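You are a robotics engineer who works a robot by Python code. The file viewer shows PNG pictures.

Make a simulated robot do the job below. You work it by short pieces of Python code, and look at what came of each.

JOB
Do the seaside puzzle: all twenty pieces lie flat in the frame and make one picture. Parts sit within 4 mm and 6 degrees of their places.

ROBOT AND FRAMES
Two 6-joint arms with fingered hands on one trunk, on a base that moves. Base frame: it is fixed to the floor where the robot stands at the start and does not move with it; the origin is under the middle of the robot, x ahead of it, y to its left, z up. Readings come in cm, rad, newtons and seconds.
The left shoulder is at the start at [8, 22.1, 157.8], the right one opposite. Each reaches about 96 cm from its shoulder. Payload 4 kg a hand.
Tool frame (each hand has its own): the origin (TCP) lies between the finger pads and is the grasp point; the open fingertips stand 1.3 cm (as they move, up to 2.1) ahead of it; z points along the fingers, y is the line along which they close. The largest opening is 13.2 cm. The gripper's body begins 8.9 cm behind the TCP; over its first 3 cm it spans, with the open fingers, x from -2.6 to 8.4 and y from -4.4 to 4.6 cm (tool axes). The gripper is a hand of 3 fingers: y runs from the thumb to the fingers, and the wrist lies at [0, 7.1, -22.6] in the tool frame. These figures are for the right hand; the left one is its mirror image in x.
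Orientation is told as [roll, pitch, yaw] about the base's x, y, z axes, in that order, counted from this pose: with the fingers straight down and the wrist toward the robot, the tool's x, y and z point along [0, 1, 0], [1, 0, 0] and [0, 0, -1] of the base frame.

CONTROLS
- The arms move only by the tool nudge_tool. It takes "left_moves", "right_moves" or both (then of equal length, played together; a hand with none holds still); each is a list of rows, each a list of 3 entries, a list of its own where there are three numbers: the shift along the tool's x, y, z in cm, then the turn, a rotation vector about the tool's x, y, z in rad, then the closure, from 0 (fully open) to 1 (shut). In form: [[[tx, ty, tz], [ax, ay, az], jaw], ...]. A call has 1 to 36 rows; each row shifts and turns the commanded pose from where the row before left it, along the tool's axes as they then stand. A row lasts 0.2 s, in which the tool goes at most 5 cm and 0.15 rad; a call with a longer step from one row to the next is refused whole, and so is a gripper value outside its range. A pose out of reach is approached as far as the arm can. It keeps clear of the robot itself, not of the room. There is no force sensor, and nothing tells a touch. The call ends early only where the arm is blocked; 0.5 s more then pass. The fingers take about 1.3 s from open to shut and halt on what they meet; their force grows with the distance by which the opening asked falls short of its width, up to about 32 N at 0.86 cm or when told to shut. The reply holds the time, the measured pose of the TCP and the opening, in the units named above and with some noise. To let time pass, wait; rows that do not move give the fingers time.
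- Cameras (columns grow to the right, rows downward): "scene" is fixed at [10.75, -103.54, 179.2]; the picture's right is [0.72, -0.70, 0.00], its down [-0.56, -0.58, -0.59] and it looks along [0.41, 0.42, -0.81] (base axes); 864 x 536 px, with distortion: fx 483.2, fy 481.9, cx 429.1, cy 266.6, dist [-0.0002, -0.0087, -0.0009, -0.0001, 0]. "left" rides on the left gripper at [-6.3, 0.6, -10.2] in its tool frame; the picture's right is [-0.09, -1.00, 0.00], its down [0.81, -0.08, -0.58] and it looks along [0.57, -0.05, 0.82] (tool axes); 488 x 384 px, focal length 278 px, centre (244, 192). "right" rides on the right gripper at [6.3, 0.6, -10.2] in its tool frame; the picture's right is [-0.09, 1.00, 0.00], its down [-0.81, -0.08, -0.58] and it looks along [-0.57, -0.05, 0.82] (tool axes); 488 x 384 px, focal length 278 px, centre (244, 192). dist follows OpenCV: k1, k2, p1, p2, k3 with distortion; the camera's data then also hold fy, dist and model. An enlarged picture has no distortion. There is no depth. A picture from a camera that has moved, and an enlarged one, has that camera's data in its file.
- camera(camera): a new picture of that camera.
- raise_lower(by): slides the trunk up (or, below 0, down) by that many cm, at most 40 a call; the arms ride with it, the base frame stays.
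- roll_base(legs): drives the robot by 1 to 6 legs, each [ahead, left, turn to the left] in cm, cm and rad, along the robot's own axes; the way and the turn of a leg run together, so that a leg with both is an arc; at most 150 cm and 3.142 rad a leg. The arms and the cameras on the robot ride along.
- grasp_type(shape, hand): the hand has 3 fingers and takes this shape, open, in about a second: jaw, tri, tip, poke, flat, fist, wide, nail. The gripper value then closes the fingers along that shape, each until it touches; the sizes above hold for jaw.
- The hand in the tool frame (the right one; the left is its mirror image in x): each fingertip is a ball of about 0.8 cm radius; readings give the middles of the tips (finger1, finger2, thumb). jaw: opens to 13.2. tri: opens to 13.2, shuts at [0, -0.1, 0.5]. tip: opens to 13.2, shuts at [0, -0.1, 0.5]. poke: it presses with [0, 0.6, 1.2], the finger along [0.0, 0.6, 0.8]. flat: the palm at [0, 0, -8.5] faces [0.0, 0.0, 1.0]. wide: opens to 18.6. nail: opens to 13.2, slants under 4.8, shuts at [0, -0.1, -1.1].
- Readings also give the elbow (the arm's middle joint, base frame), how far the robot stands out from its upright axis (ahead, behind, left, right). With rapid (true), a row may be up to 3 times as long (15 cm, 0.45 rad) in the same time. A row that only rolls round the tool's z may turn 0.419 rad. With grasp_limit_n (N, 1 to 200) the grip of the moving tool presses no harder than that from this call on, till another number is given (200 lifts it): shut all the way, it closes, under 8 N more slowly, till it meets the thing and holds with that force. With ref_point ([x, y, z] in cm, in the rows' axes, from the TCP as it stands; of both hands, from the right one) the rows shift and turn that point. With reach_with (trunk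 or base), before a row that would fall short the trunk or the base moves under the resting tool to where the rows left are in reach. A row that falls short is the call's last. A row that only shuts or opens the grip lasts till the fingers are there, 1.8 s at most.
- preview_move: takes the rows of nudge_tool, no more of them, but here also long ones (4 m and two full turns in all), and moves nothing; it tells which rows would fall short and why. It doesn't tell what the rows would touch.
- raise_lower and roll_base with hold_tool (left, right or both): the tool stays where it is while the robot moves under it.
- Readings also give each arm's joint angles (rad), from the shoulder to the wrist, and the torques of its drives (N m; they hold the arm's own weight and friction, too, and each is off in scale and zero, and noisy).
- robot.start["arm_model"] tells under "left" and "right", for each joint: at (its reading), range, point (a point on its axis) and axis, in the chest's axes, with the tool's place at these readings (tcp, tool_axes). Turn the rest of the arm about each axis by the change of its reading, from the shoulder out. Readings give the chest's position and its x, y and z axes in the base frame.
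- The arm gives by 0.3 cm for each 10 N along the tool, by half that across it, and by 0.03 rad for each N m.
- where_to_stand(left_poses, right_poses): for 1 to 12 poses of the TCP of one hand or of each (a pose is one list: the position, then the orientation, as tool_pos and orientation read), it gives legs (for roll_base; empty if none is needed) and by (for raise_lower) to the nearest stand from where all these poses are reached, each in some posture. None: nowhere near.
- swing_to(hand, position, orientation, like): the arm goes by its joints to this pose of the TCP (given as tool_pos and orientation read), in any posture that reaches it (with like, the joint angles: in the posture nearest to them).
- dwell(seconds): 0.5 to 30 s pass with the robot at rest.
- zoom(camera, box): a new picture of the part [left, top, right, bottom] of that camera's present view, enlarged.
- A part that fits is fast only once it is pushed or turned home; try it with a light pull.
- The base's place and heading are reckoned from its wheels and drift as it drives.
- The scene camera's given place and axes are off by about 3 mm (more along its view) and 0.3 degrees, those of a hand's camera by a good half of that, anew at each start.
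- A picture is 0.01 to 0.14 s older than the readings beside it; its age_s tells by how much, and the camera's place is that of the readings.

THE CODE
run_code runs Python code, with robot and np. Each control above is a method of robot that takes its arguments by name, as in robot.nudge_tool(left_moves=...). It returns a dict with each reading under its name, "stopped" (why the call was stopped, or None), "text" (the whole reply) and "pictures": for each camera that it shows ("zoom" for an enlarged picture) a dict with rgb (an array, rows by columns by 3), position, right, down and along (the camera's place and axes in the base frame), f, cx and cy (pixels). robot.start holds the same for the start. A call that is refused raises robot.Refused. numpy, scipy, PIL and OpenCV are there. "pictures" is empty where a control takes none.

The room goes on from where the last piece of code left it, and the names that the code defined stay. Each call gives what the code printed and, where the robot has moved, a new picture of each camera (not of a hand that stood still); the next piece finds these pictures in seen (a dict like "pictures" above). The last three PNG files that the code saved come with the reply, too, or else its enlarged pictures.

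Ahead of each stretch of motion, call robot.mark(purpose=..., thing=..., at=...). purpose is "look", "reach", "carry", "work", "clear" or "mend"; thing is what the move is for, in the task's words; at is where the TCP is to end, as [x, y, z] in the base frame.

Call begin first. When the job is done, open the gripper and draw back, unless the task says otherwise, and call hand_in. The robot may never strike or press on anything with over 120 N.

Request:
begin()

```text
The code runs in /workdir/runs/start0.
t: 0.0
left_tool_pos: [48.98, -3.9, 94.67]
left_orientation: [0.0, 0.001, 0.0]
left_opening: 13.17
left_shape: jaw
left_fingertips: [[-1.21, 7.35, 0.49], [1.21, 7.4, 0.53], [-0.01, -7.51, 0.42]]
left_joint angles: [-0.496, 0.499, 0.0, 0.904, 0.346, -2.014, 0.546]
left_joint torques: [-0.16, 16.39, -0.33, 6.11, 0.24, -0.49, -0.18]
left_elbow: [26.75, 11.95, 126.55]
right_tool_pos: [21.35, -62.46, 94.41]
right_orientation: [0.002, 0.001, 0.0]
right_opening: 13.19
right_shape: jaw
right_fingertips: [[1.21, 7.42, 0.48], [-1.22, 7.4, 0.52], [0.01, -7.44, 0.41]]
right_joint angles: [1.103, 0.194, 0.0, 1.353, -0.637, -1.845, -1.185]
right_joint torques: [0.01, 10.71, -0.24, 5.84, -0.42, -0.12, 0.04]
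right_elbow: [12.89, -31.93, 121.61]
trunk travel left (down, up): [-83.1, 0.9]
robot x, y, heading: [0.46, 0.35, 0.004]
stands out: [62.6, 29.0, 31.5, 67.5]
chest position: [0.3, -0.24, 157.86]
chest axes: [[1.0, 0.0, -0.002], [0.0, 1.0, 0.0016], [0.002, -0.0016, 1.0]]
at 0 s; pictures: scene, right, left
```

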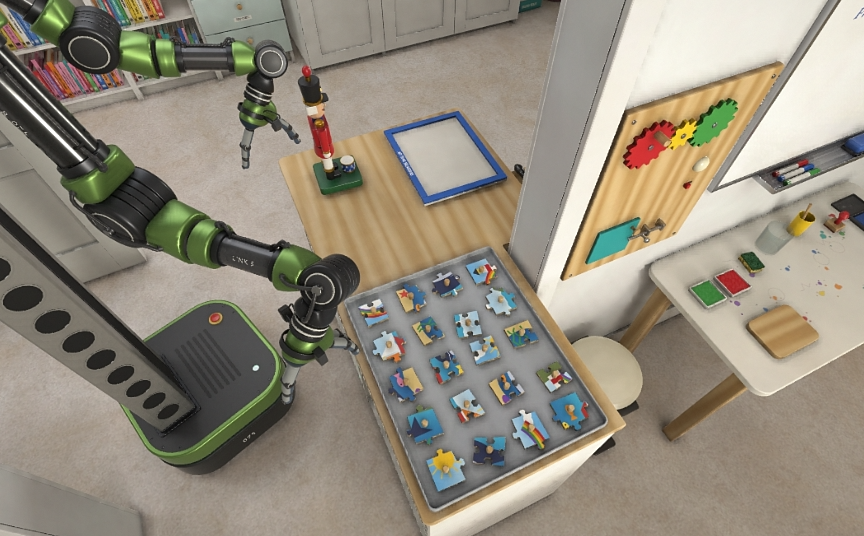

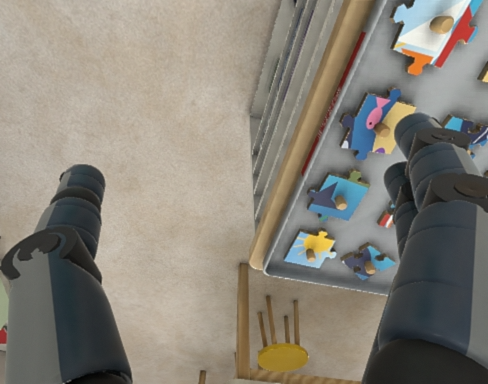

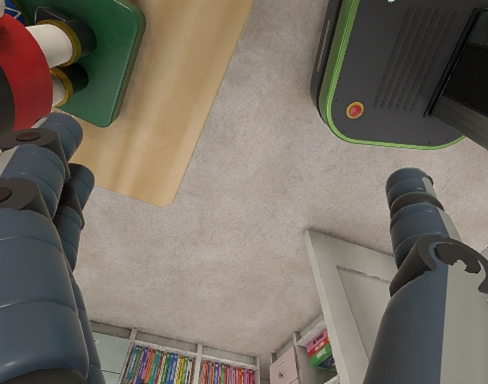

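```python
import numpy as np, json
from PIL import Image
print(robot.start.keys())
print(robot.start["arm_model"])
for k,v in robot.start["pictures"].items():
    print(k,{a:b for a,b in v.items() if a!='rgb'})
r=robot.zoom(camera="scene",box=[330,230,640,530])
print(r['text'])
print({a:b for a,b in r['pictures']['zoom'].items() if a!='rgb'}, r['pictures']['zoom']['rgb'].shape)
r2=robot.zoom(camera="scene",box=[370,95,530,220])
```

```text
dict_keys(['stopped', 'text', 't', 'left_tool_pos', 'left_orientation', 'left_opening', 'left_shape', 'left_fingertips', 'left_joint angles', 'left_joint torques', 'left_elbow', 'right_tool_pos', 'right_orientation', 'right_opening', 'right_shape', 'right_fingertips', 'right_joint angles', 'right_joint torques', 'right_elbow', 'trunk travel left (down, up)', 'robot x, y, heading', 'stands out', 'chest position', 'chest axes', 'pictures', 'arm_model'])
{'left': {'at': [-0.4955, 0.49882, 0.0, 0.90426, 0.3454, -2.01359, 0.54542], 'range': [[-1.8675, 1.8675], [-1.15192, 2.16421], [0.0, 0.0], [0.03491, 2.56563], [-2.86234, 2.86234], [-2.00713, 2.00713], [-3.00197, 3.00197]], 'point': [[7.66, 22.36, 10.35], [7.68, 22.34, -0.01], [12.43, 19.76, -9.87], [26.46, 12.17, -31.07], [35.4, 7.34, -36.61], [55.58, -3.57, -40.43], [51.1, -3.59, -45.81]], 'axis': [[-0.002, 0.0016, 1.0], [-0.4755, -0.8797, 0.0005], [0.0, 0.0, 0.0], [-0.4755, -0.8797, 0.0005], [-0.8677, 0.4691, 0.1644], [-0.3983, -0.8541, 0.3345], [0.6405, 0.0021, 0.768]], 'slides': [False, False, False, False, False, False, False], 'tcp': [48.58, -3.63, -63.02], 'tool_axes': [[-0.0001, 1.0, -0.0026], [1.0, 0.0001, 0.003], [0.003, -0.0026, -1.0]]}, 'right': {'at': [1.10252, 0.19408, 0.0, 1.3528, -0.63774, -1.84499, -1.18543], 'range': [[-1.8675, 1.8675], [-1.15192, 2.16421], [0.0, 0.0],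 [0.03491, 2.56563], [-2.86234, 2.86234], [-2.00713, 2.00713], [-3.00197, 3.00197]], 'point': [[7.66, -21.81, 10.43], [7.68, -21.83, 0.06], [8.68, -23.78, -10.97], [12.7, -31.66, -35.97], [17.6, -41.35, -40.0], [28.1, -62.1, -40.51], [23.61, -62.11, -45.88]], 'axis': [[0.002, -0.0016, -1.0], [-0.8923, -0.4514, -0.0011], [0.0, 0.0, 0.0], [-0.8923, -0.4514, -0.0011], [0.4513, -0.8921, -0.0217], [-0.7117, -0.3744, 0.5943], [-0.6404, -0.0017, -0.768]], 'slides': [False, False, False, False, False, False, False], 'tcp': [21.1, -62.15, -63.09], 'tool_axes': [[0.0, 1.0, -0.0023], [1.0, 0.0, 0.0031], [0.0031, -0.0023, -1.0]]}}
scene {'position': array([  10.75, -103.54,  179.2 ]), 'right': array([ 0.718 , -0.6961,  0.    ]), 'down': array([-0.564 , -0.5817, -0.5861]), 'along': array([ 0.408 ,  0.4208, -0.8102]), 'f': 483.2, 'cx': 429.1, 'cy': 266.6, 'fy': 481.9, 'dist': array([-0.0002, -0.0087, -0.0009, -0.0001,  0.    ]), 'model': 'radial', 'age_s': 0.048}
right {'position': array([ 22.08, -56.2 , 104.66]), 'right': array([ 0.9957, -0.0931, -0.001 ]), 'down': array([-0.0756, -0.8148,  0.5747]), 'along': array([-0.0543, -0.5722, -0.8184]), 'f': 278.4, 'cx': 244.0, 'cy': 192.0, 'age_s': 0.015}
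left {'position': array([ 49.46, -10.21, 104.87]), 'right': array([-9.957e-01, -9.310e-02, -3.000e-04]), 'down': array([-0.0765,  0.8147,  0.5748]), 'along': array([-0.0532,  0.5724, -0.8182]), 'f': 278.4, 'cx': 244.0, 'cy': 192.0, 'age_s': 0.047}
1.78 times; it has an f, cx and cy of its own
{'position': array([  10.75, -103.54,  179.2 ]), 'right': array([ 0.718 , -0.6961,  0.    ]), 'down': array([-0.564 , -0.5817, -0.5861]), 'along': array([ 0.408 ,  0.4208, -0.8102]), 'f': 860.7, 'cx': 331.9, 'cy': 65.2, 'age_s': 0.048} (538, 864, 3)
at 0 s; pictures: 002_zoom.png, 003_zoom.png
```

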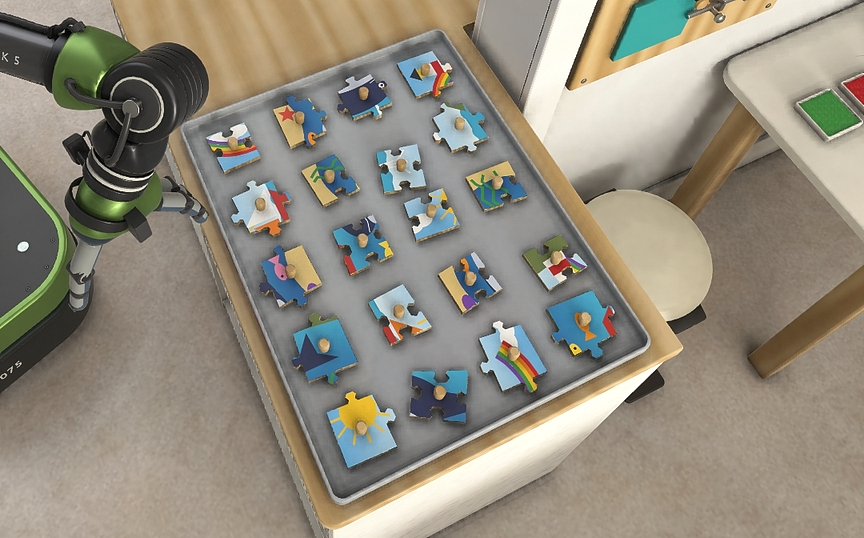

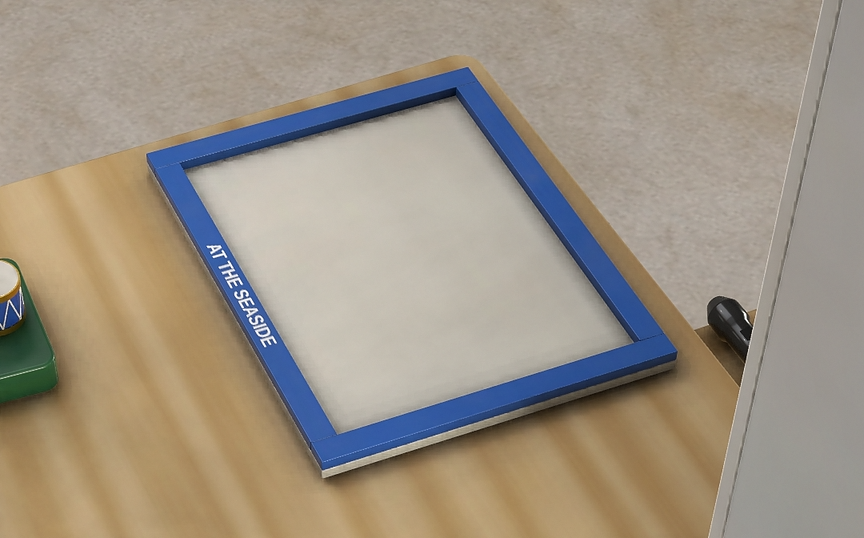

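```python
import cv2, pickle, os
def cam(p): return {k:(np.array(v) if k in('position','right','down','along') else v) for k,v in p.items()}
def proj(c,P):
    P=np.asarray(P,float); d=P-c['position']
    z=d@c['along']; x=d@c['right']/z; y=d@c['down']/z
    if 'dist' in c and c.get('dist') is not None:
        k1,k2,p1,p2,k3=c['dist']; r2=x*x+y*y; s=1+k1*r2+k2*r2*r2+k3*r2**3
        x,y=x*s+2*p1*x*y+p2*(r2+2*x*x), y*s+p1*(r2+2*y*y)+2*p2*x*y
    return np.stack([c['f']*x+c['cx'], c.get('fy',c['f'])*y+c['cy']],-1)
def ray(c,uv):
    uv=np.asarray(uv,float)
    x=(uv[...,0]-c['cx'])/c['f']; y=(uv[...,1]-c['cy'])/c.get('fy',c['f'])
    if 'dist' in c and c.get('dist') is not None:
        k1,k2,p1,p2,k3=c['dist']; x0,y0=x.copy(),y.copy()
        for _ in range(6):
            r2=x*x+y*y; s=1+k1*r2+k2*r2*r2+k3*r2**3
            x=(x0-(2*p1*x*y+p2*(r2+2*x*x)))/s; y=(y0-(p1*(r2+2*y*y)+2*p2*x*y))/s
    d=x[...,None]*c['right']+y[...,None]*c['down']+c['along']
    return d/np.linalg.norm(d,axis=-1,keepdims=True)
def onz(c,uv,z):
    d=ray(c,uv); t=(z-c['position'][2])/d[...,2]
    return c['position']+d*t[...,None]
def tri(obs):
    A=np.zeros((3,3));b=np.zeros(3)
    for c,uv in obs:
        d=ray(c,uv); M=np.eye(3)-np.outer(d,d); A+=M; b+=M@c['position']
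    P=np.linalg.solve(A,b)
    return P,[np.round(proj(c,P)-np.array(uv),1) for c,uv in obs]
Z={}
for iy,y0 in enumerate([235,300,365,430]):
    for ix,x0 in enumerate([335,415,495]):
        r=robot.zoom(camera="scene",box=[x0,y0,x0+144,y0+89])
        Z[(ix,iy)]=r['pictures']['zoom']
print({a:b for a,b in Z[(0,0)].items() if a!='rgb'},Z[(0,0)]['rgb'].shape)
S0=robot.start['pictures']
Image.fromarray(S0['right']['rgb']).resize((1464,1152),Image.LANCZOS).save('r.png')
Image.fromarray(S0['left']['rgb']).resize((1464,1152),Image.LANCZOS).save('l.png')
Image.fromarray(Z[(1,3)]['rgb']).save('z.png')
```

```text
{'position': array([  10.75, -103.54,  179.2 ]), 'right': array([ 0.718 , -0.6961,  0.    ]), 'down': array([-0.564 , -0.5817, -0.5861]), 'along': array([ 0.408 ,  0.4208, -0.8102]), 'f': 2898.2, 'cx': 564.4, 'cy': 190.9, 'age_s': 0.048} (538, 864, 3)
at 0 s; pictures: r.png, l.png, z.png
```

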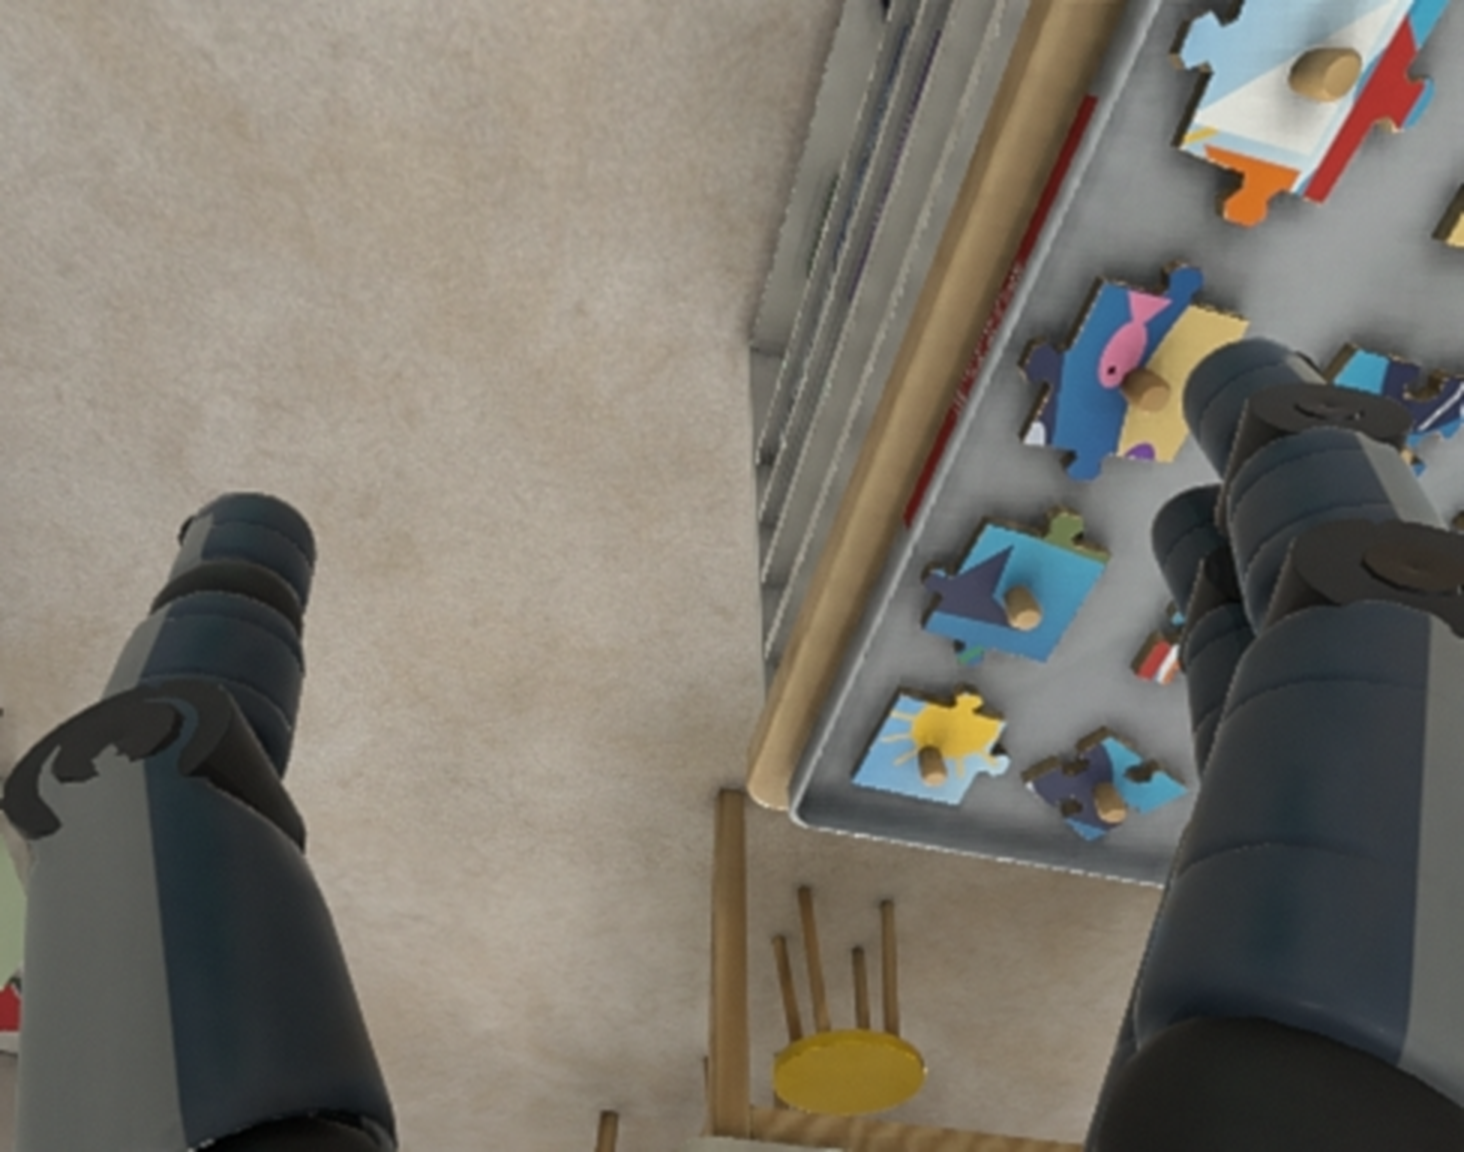

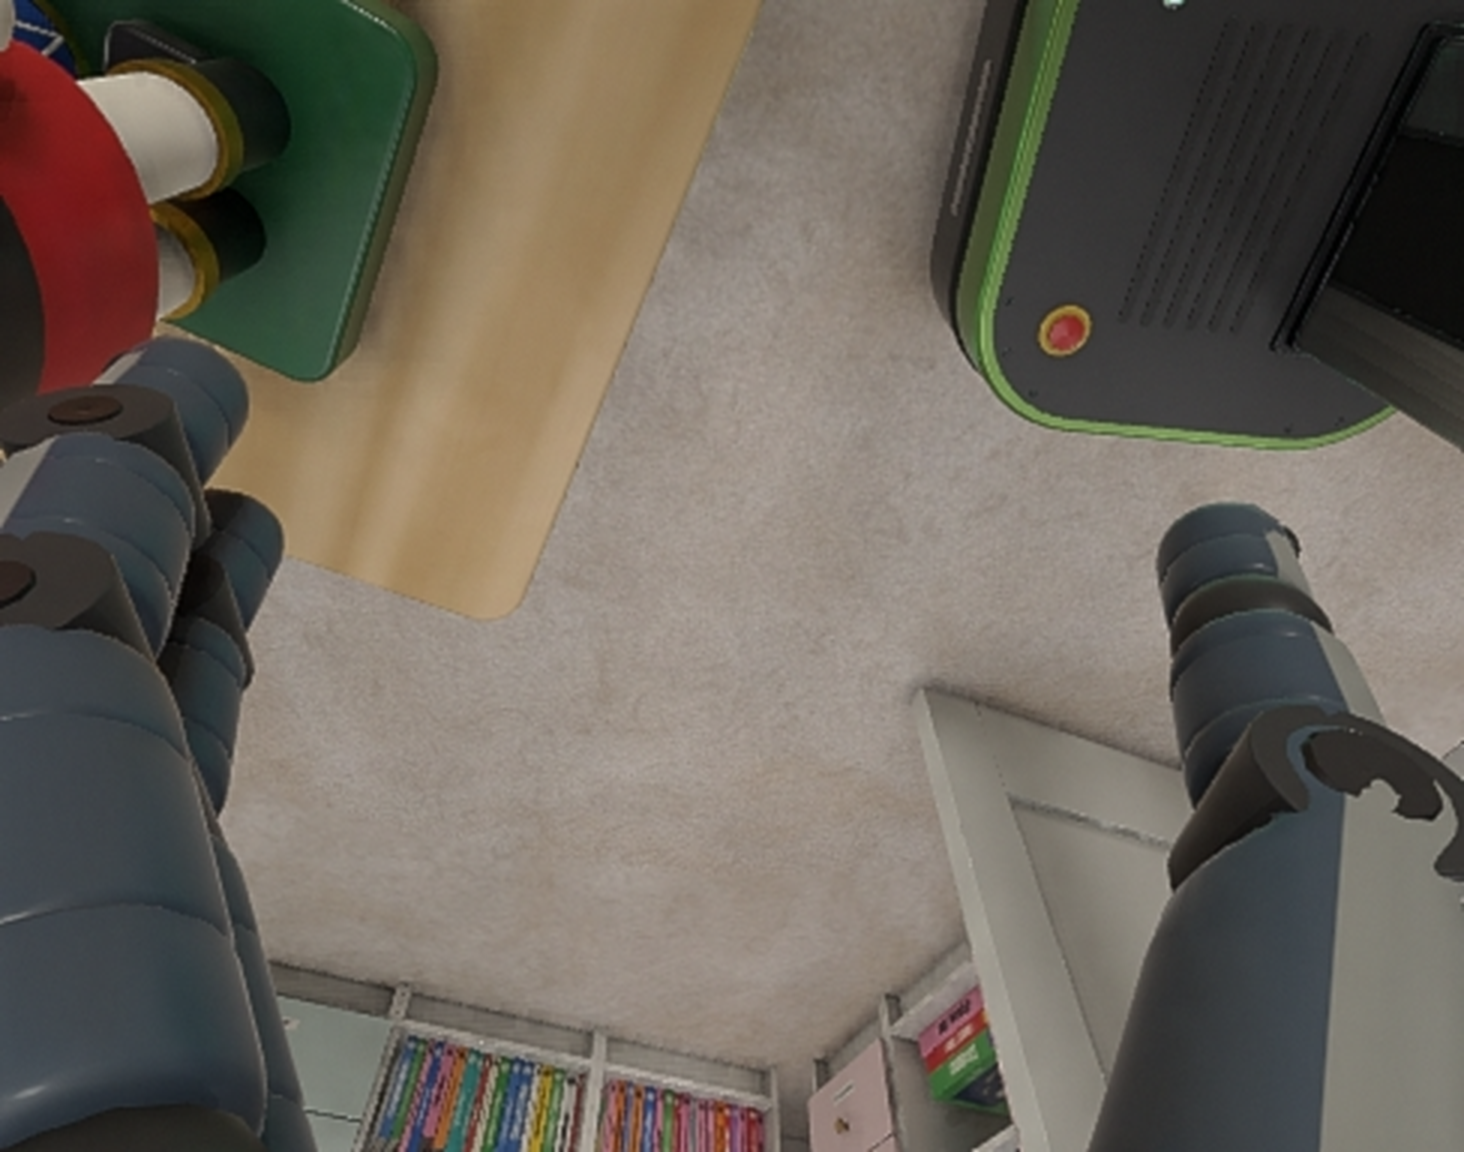

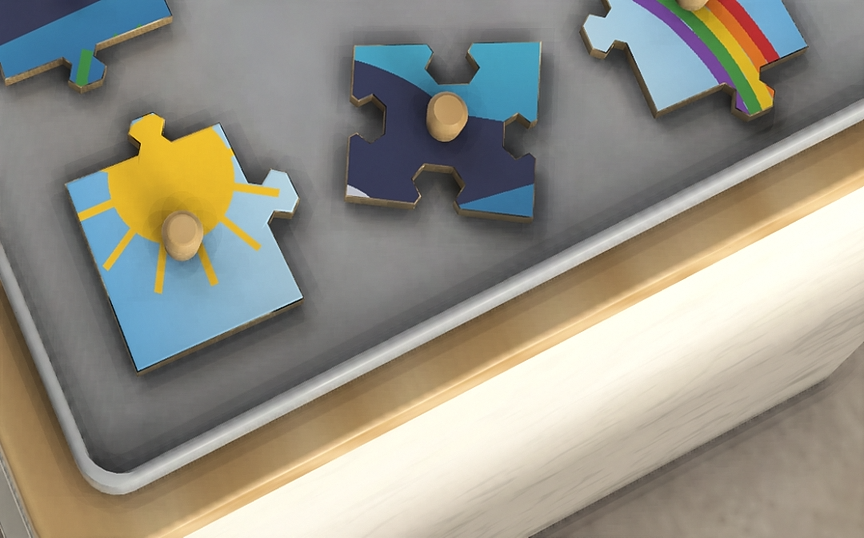

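```python
ra=robot.zoom(camera="right",box=[270,200,400,300])['pictures']['zoom']
rb=robot.zoom(camera="right",box=[370,0,488,90])['pictures']['zoom']
print({a:b for a,b in ra.items() if a!='rgb'},ra['rgb'].shape)
print({a:b for a,b in rb.items() if a!='rgb'},rb['rgb'].shape)
Image.fromarray(ra['rgb']).resize((976,768),Image.LANCZOS).save('a.png')
Image.fromarray(rb['rgb']).resize((976,768),Image.LANCZOS).save('b.png')
Image.fromarray(Z[(0,1)]['rgb']).save('z.png')
```

```text
{'position': array([ 22.08, -56.2 , 104.66]), 'right': array([ 0.9957, -0.0931, -0.001 ]), 'down': array([-0.0756, -0.8148,  0.5747]), 'along': array([-0.0543, -0.5722, -0.8184]), 'f': 1044.9, 'cx': -97.6, 'cy': -25.7, 'age_s': 0.015} (384, 488, 3)
{'position': array([ 22.08, -56.2 , 104.66]), 'right': array([ 0.9957, -0.0931, -0.001 ]), 'down': array([-0.0756, -0.8148,  0.5747]), 'along': array([-0.0543, -0.5722, -0.8184]), 'f': 1151.2, 'cx': -521.1, 'cy': 794.0, 'age_s': 0.015} (384, 488, 3)
at 0 s; pictures: a.png, b.png, z.png
```

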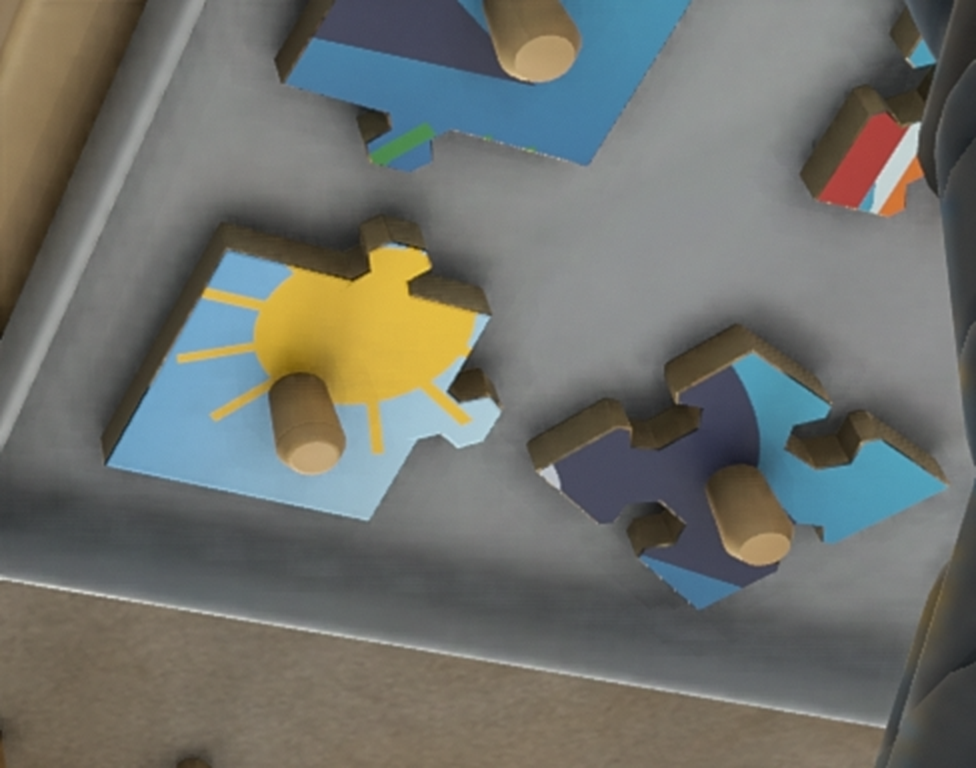

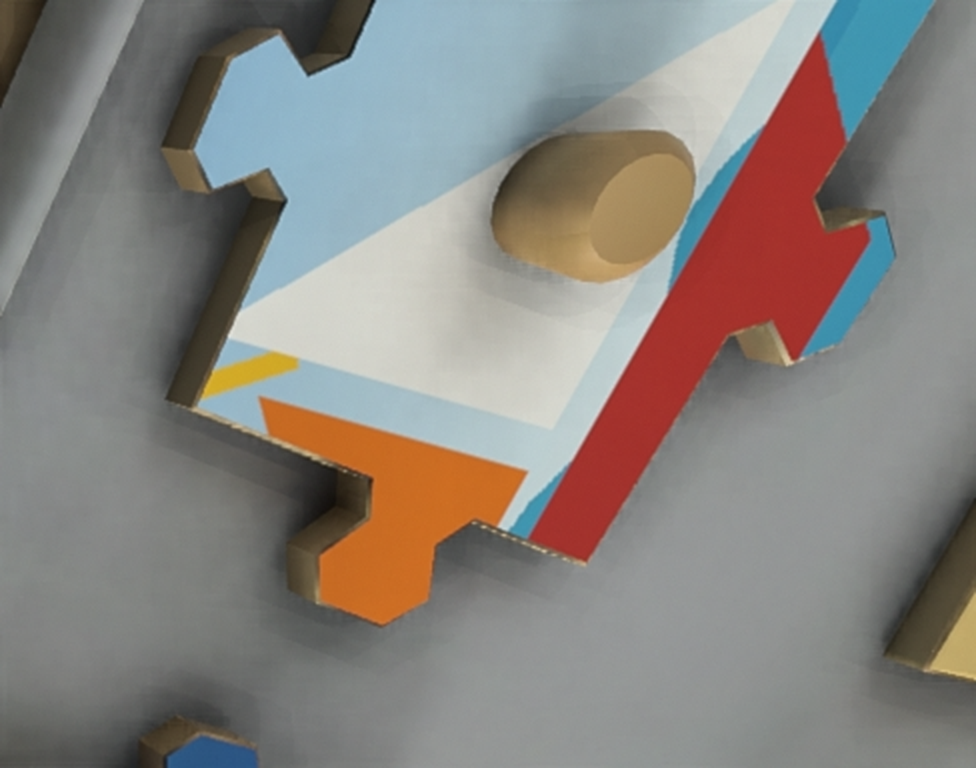

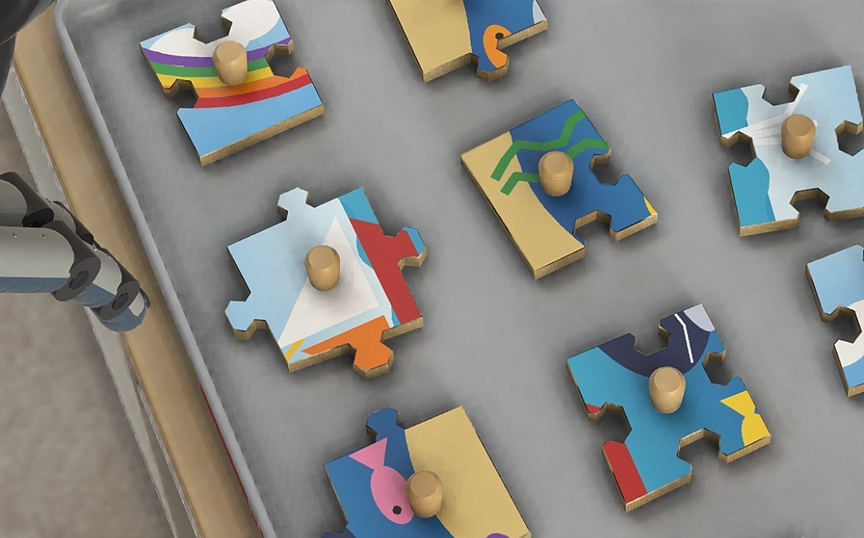

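```python
def h(p): return (np.array(p)+0.5)/2-0.5
zA=Z[(1,3)]; zB=Z[(0,1)]
pairs={
'sun c1':[(zA,(66,184)),(ra,h((226,250)))],
'sun c2':[(zA,(137,370)),(ra,h((108,464)))],
'sun c3':[(zA,(302,298)),(ra,h((368,520)))],
'sun c4':[(zA,(221,124)),(ra,h((490,316)))],
'sun knob':[(zA,(181.5,229)),(ra,h((314,455)))],
'wh c':[(zA,(354,45)),(ra,h((752,352)))],
'wh c2':[(zA,(541,41)),(ra,h((947,487)))],
'wh knob':[(zA,(448,110)),(ra,h((765,548)))],
'boat knob':[(zB,(322,259)),(rb,h((643,209)))],
'boat c':[(zB,(423,316)),(rb,h((587,563)))],
'boat c2':[(zB,(289,362)),(rb,h((197,409)))],
}
for k,o in pairs.items():
    P,e=tri(o); print(k,P.round(2),e)
```

```text
sun c1 [ 27.87 -84.6   75.21] [array([-7.6,  8.3]), array([9.9, 0.4])]
sun c2 [ 25.51 -90.46  75.22] [array([-7.3,  7.5]), array([8.1, 0.5])]
sun c3 [ 31.05 -92.77  75.2 ] [array([-6.6,  8.7]), array([8.6, 0.4])]
sun c4 [ 33.13 -86.94  75.12] [array([-6.6,  9.3]), array([10.3,  0.1])]
sun knob [ 29.39 -88.64  76.88] [array([-7. ,  8.5]), array([9.4, 0.4])]
wh c [ 38.42 -88.37  75.17] [array([-5.5,  9.8]), array([10.6, -0. ])]
wh c2 [ 43.24 -92.9   75.14] [array([-5.1, 11. ]), array([11.3,  0.1])]
wh knob [ 38.69 -92.34  76.84] [array([-5.2,  9.5]), array([9.8, 0.3])]
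boat knob [ 39.86 -59.75  76.47] [array([-2.1,  8.4]), array([19.3, -9.2])]
boat c [ 41.47 -63.7   74.84] [array([-2.9,  9.9]), array([20. , -7.4])]
boat c2 [ 36.34 -61.55  75.03] [array([-4.4,  9.5]), array([19.5, -6.7])]
at 0 s; pictures: none, as the robot has not moved
```

```python
def ortho(cs,x0,x1,y0,y1,z,s):
    # image: up = +x, right = -y
    H=int((x1-x0)*s);W=int((y1-y0)*s)
    X=x1-(np.arange(H)+.5)/s; Y=y1-(np.arange(W)+.5)/s
    P=np.stack(np.broadcast_arrays(X[:,None],Y[None,:],z),-1).astype(float)
    out=np.zeros((H,W,3),np.uint8); best=np.zeros((H,W))
    for c in cs:
        uv=proj(c,P); hh,ww=c['rgb'].shape[:2]
        m=np.minimum(np.minimum(uv[...,0],ww-1-uv[...,0]),np.minimum(uv[...,1],hh-1-uv[...,1]))
        m=np.where((P-c['position'])@c['along']>0,m,-1)
        sc=np.where(m>0,m+c['f']*10,0)
        im=cv2.remap(c['rgb'],uv[...,0].astype(np.float32),uv[...,1].astype(np.float32),cv2.INTER_CUBIC)
        k=sc>best; out[k]=im[k]; best[k]=sc[k]
    return out
def grid(im,x0,x1,y0,y1,s,step=10):
    im=im.copy()
    for x in range(int(np.ceil(x0/step))*step,int(x1)+1,step):
        r=int((x1-x)*s); cv2.line(im,(0,r),(im.shape[1],r),(255,0,255),1); cv2.putText(im,str(x),(2,r-2),0,0.45,(255,0,255),1)
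    for y in range(int(np.ceil(y0/step))*step,int(y1)+1,step):
        c_=int((y1-y)*s); cv2.line(im,(c_,0),(c_,im.shape[0]),(255,0,255),1); cv2.putText(im,str(y),(c_+2,12),0,0.45,(255,0,255),1)
    return im
ZF=[robot.zoom(camera="scene",box=b)['pictures']['zoom'] for b in ([378,100,522,189],[378,130,522,219])]
sc0=S0['scene']
o=ortho(list(Z.values())+ZF+[sc0],10,110,-115,30,74.5,10)
Image.fromarray(grid(o,10,110,-115,30,10)).save('o.png')
o=ortho(list(Z.values()),20,82,-110,-42,75.1,22)
Image.fromarray(o).save('o2.png')
Image.fromarray(ZF[1]['rgb']).save('z.png')
```

```text
at 0 s; pictures: o.png, o2.png, z.png
```

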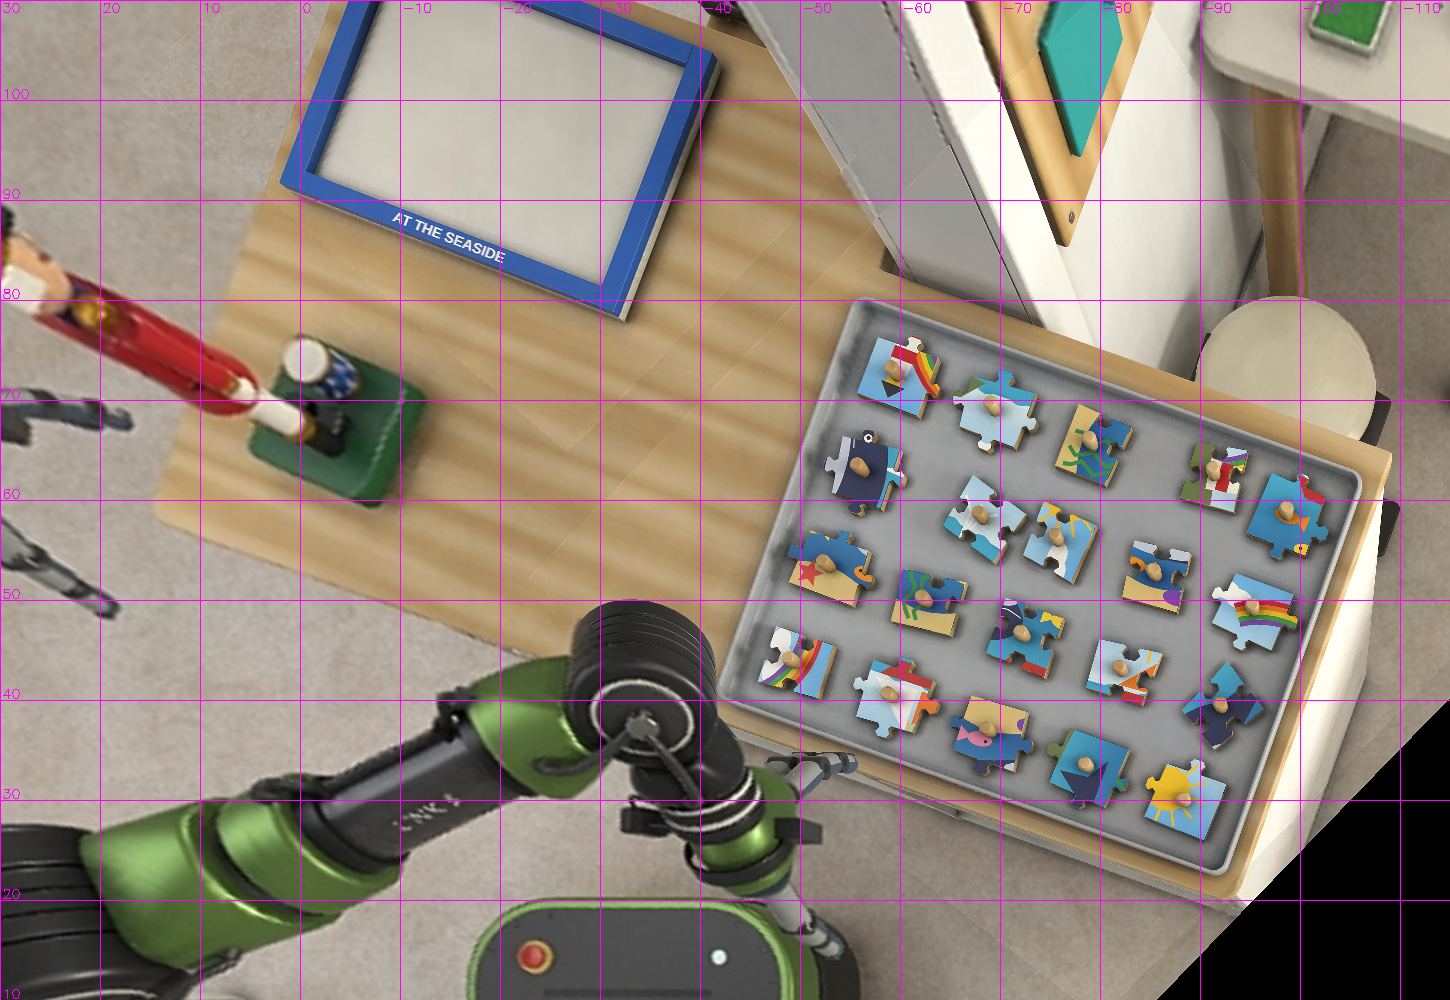

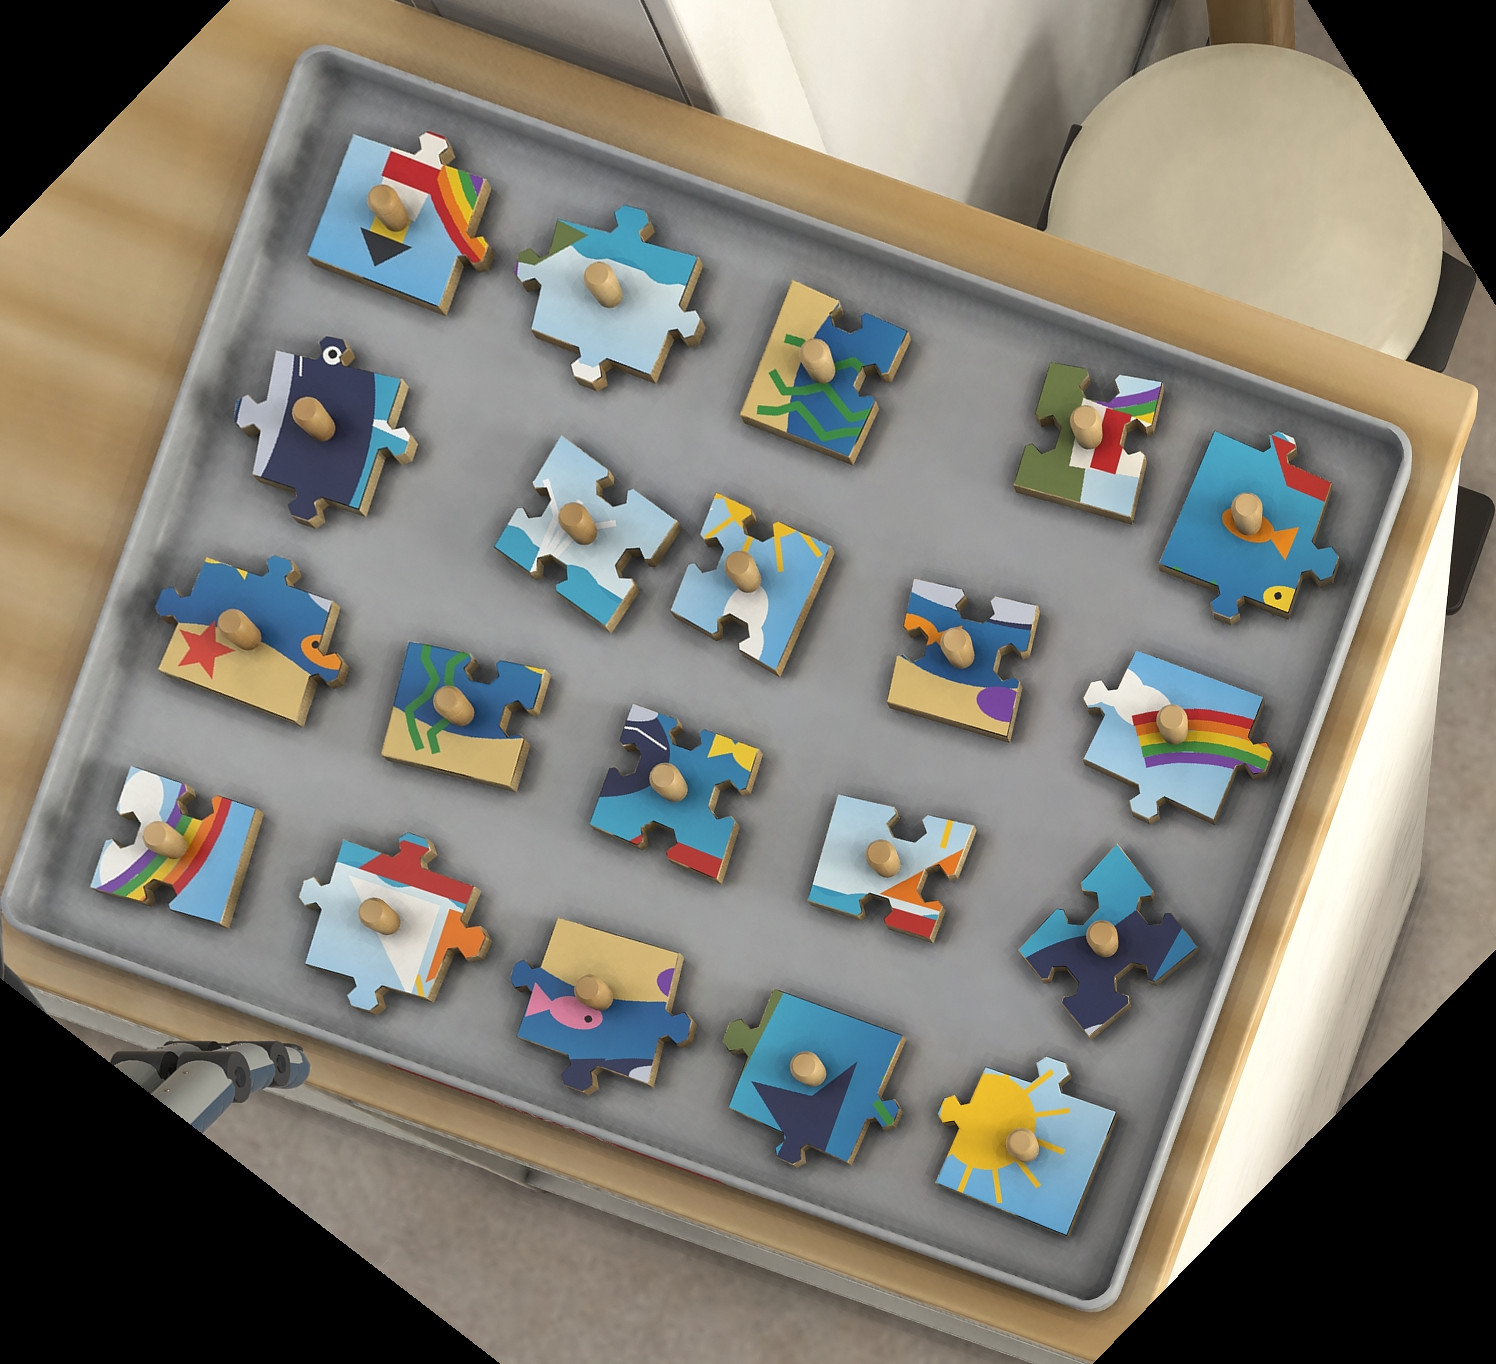

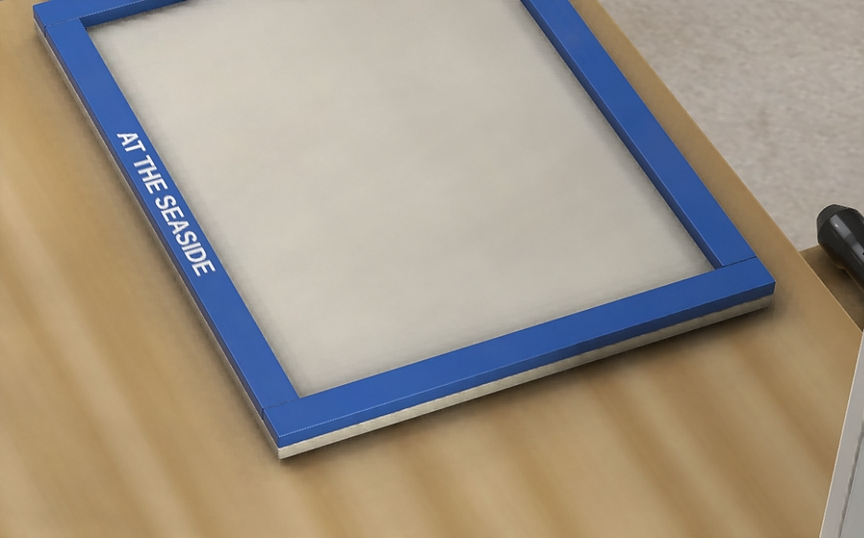

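```python
# rough corners in o2.png : TL,TR,BR,BL of each piece in its final upright attitude
def w2(p): return np.array([82-(p[1]+.5)/22, -42-(p[0]+.5)/22])
C={
20:[(1067,1233),(936,1182),(986,1058),(1116,1108)],
8:[(832,541),(778,670),(669,612),(716,492)],
10:[(1135,651),(1265,698),(1215,820),(1084,770)],
16:[(259,809),(221,922),(92,887),(131,766)],
1:[(441,307),(308,260),(353,135),(485,180)],
14:[(973,821),(931,938),(808,905),(838,794)],
17:[(430,997),(302,958),(343,839),(473,877)],
7:[(562,436),(676,522),(608,626),(494,543)],
2:[(654,376),(531,331),(561,218),(698,255)],
4:[(1162,376),(1131,517),(1014,486),(1046,362)],
5:[(1331,478),(1290,614),(1158,566),(1214,431)],
13:[(720,877),(590,823),(631,704),(757,742)],
6:[(403,378),(361,511),(253,476),(276,350)],
15:[(1118,845),(1196,944),(1089,1036),(1018,950)],
19:[(729,1108),(778,990),(905,1033),(849,1161)],
12:[(408,642),(545,669),(511,786),(382,755)],
11:[(207,557),(333,601),(297,720),(159,668)],
9:[(914,578),(1037,600),(1007,738),(887,704)],
18:[(650,1084),(516,1036),(560,918),(683,952)],
3:[(908,329),(850,459),(740,417),(793,281)],
}
LAY=[[20,8,10,16,1],[14,17,7,2,4],[5,13,6,15,19],[12,11,9,18,3]]
def R2(a): return np.array([[np.cos(a),-np.sin(a)],[np.sin(a),np.cos(a)]])
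# piece frame: u = picture up, v = picture left ; angle th = direction of 'up' in base
SQ=np.array([[1,1],[1,-1],[-1,-1],[-1,1]])*1.0
PP={}
for k,c in C.items():
    p=np.array([w2(q) for q in c]); m=p.mean(0); q=p-m
    th=np.arctan2((SQ[:,0]*q[:,1]-SQ[:,1]*q[:,0]).sum(),(SQ*q).sum())
    PP[k]=np.array([m[0],m[1],th])
def patch(cs,pose,z,half,s):
    n=int(round(2*half*s)); a=half-(np.arange(n)+.5)/s
    U,V=np.meshgrid(a,a,indexing='ij')
    xy=np.stack([U,V],-1)@R2(pose[2]).T+pose[:2]
    P=np.concatenate([xy,np.full((n,n,1),z)],-1)
    out=np.zeros((n,n,3),np.uint8); best=np.zeros((n,n))
    for c in cs:
        uv=proj(c,P); hh,ww=c['rgb'].shape[:2]
        m=np.minimum(np.minimum(uv[...,0],ww-1-uv[...,0]),np.minimum(uv[...,1],hh-1-uv[...,1]))
        sc=np.where(m>0,m+c['f']*10,0)
        im=cv2.remap(c['rgb'],uv[...,0].astype(np.float32),uv[...,1].astype(np.float32),cv2.INTER_CUBIC)
        k=sc>best; out[k]=im[k]; best[k]=sc[k]
    return out
# one dedicated 6x zoom per piece
ZP={}
for k,p in PP.items():
    u,v=proj(sc0,[p[0],p[1],75.1]); 
    x0=int(u-72);y0=int(min(v-44,536-89))
    ZP[k]=robot.zoom(camera="scene",box=[x0,y0,x0+144,y0+89])['pictures']['zoom']
im=np.vstack([np.hstack([patch([ZP[k]],PP[k],75.1,5,32) for k in row]) for row in LAY])
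Image.fromarray(im).save('lay.png')
for row in LAY:
    print([(k,PP[k][:2].round(1).tolist(),round(np.degrees(PP[k][2]))) for k in row])
```

```text
[(20, [29.9, -88.7], 159), (8, [55.7, -76.1], -114), (10, [48.6, -95.4], -22), (16, [43.5, -50.0], -108), (1, [72.0, -60.1], 161)]
[(14, [42.7, -82.4], -105), (17, [40.3, -59.6], 162), (7, [57.8, -68.6], -35), (2, [68.6, -69.8], 162), (4, [62.2, -91.5], -102)]
[(5, [58.2, -98.8], -110), (13, [46.2, -72.7], 162), (6, [62.5, -56.7], -105), (15, [39.1, -92.3], -49), (19, [33.2, -79.1], 68)]
[(12, [49.6, -63.0], -13), (11, [53.0, -53.3], -20), (9, [52.2, -85.7], -13), (18, [36.6, -69.4], 163), (3, [65.1, -79.4], -112)]
at 0 s; pictures: lay.png
```

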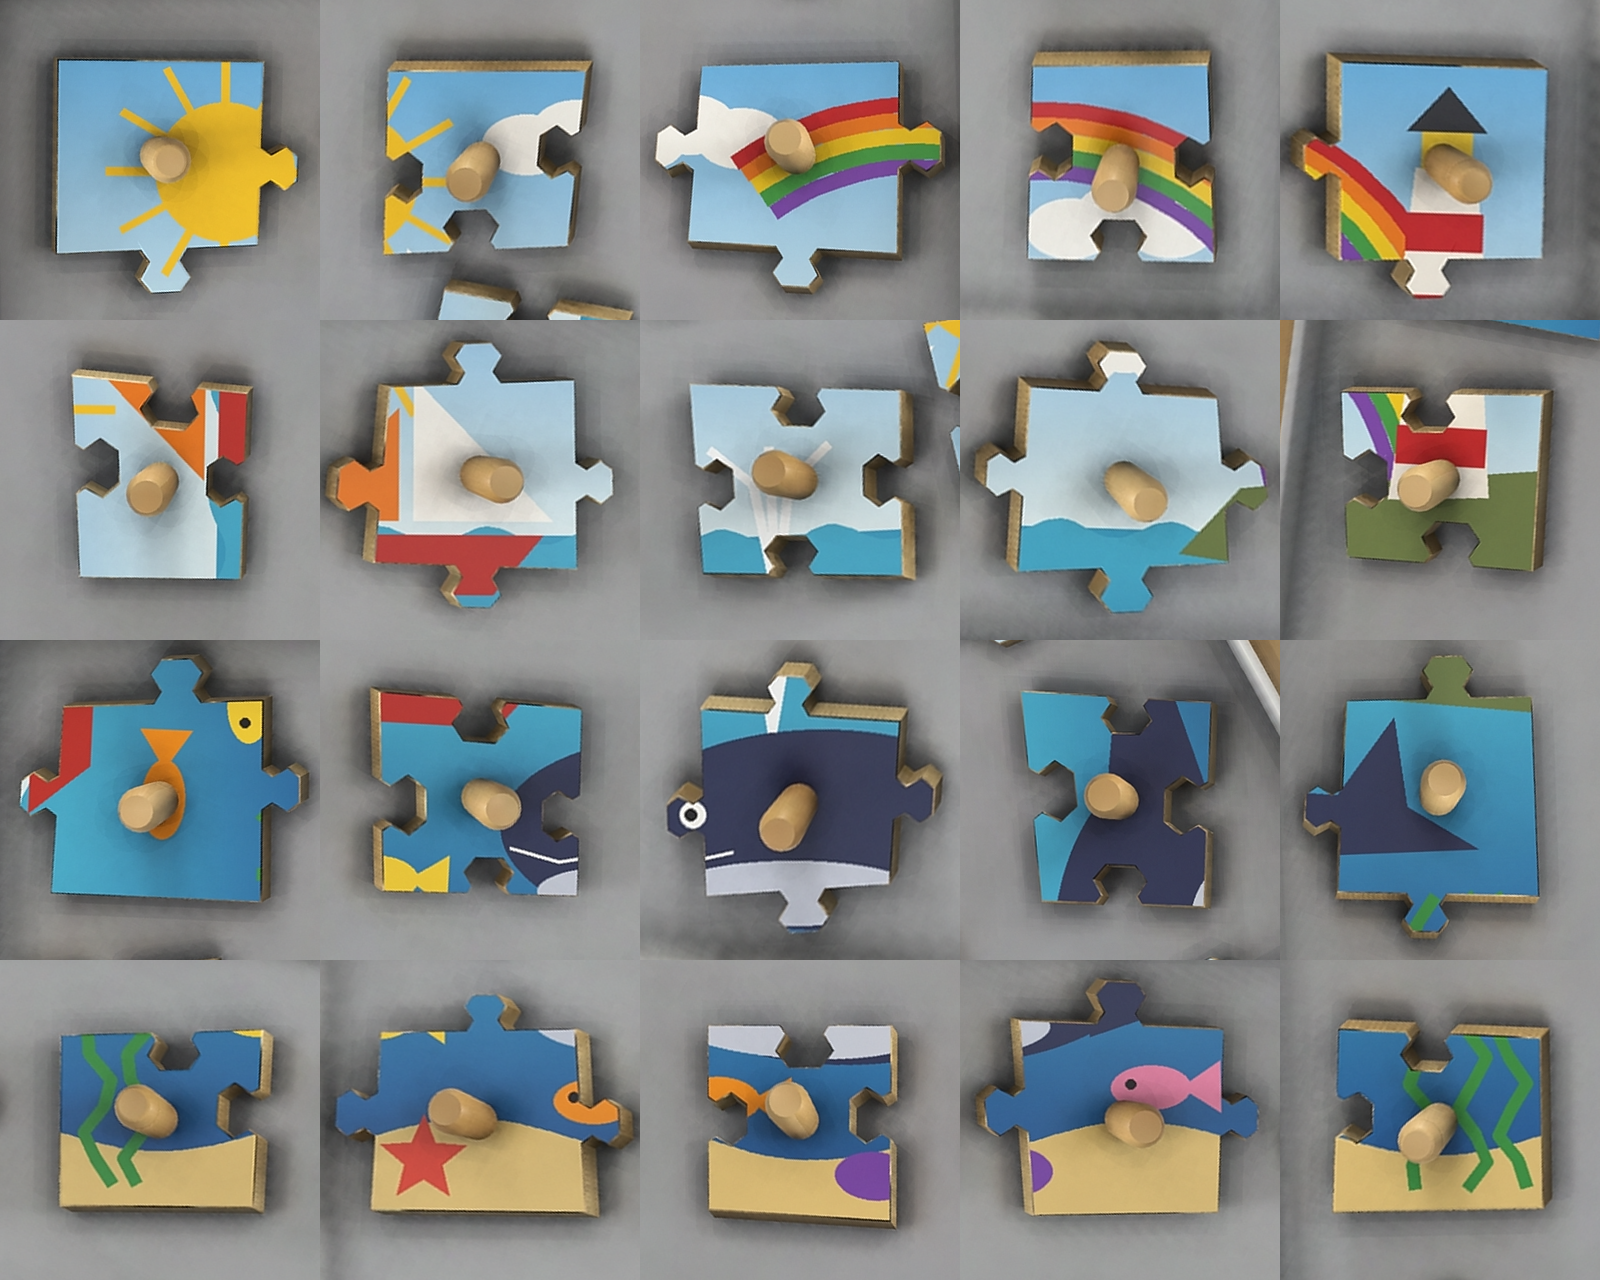

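```python
for k in (14,5,15):
    c=C[k]; C[k]=[c[3],c[0],c[1],c[2]]
for k,c in C.items():
    p=np.array([w2(q) for q in c]); m=p.mean(0); q=p-m
    th=np.arctan2((SQ[:,0]*q[:,1]-SQ[:,1]*q[:,0]).sum(),(SQ*q).sum())
    PP[k]=np.array([m[0],m[1],th])
im=np.vstack([np.hstack([patch([ZP[k]],PP[k],75.1,5,70) for k in row]) for row in ([20,8],[14,17])])
Image.fromarray(im).save('lay.png')
im=np.vstack([np.hstack([patch([ZP[k]],PP[k],75.1,5,70) for k in row]) for row in ([15,19],[18,3])])
Image.fromarray(im).save('lay2.png')
```

```text
at 0 s; pictures: lay.png, lay2.png
```

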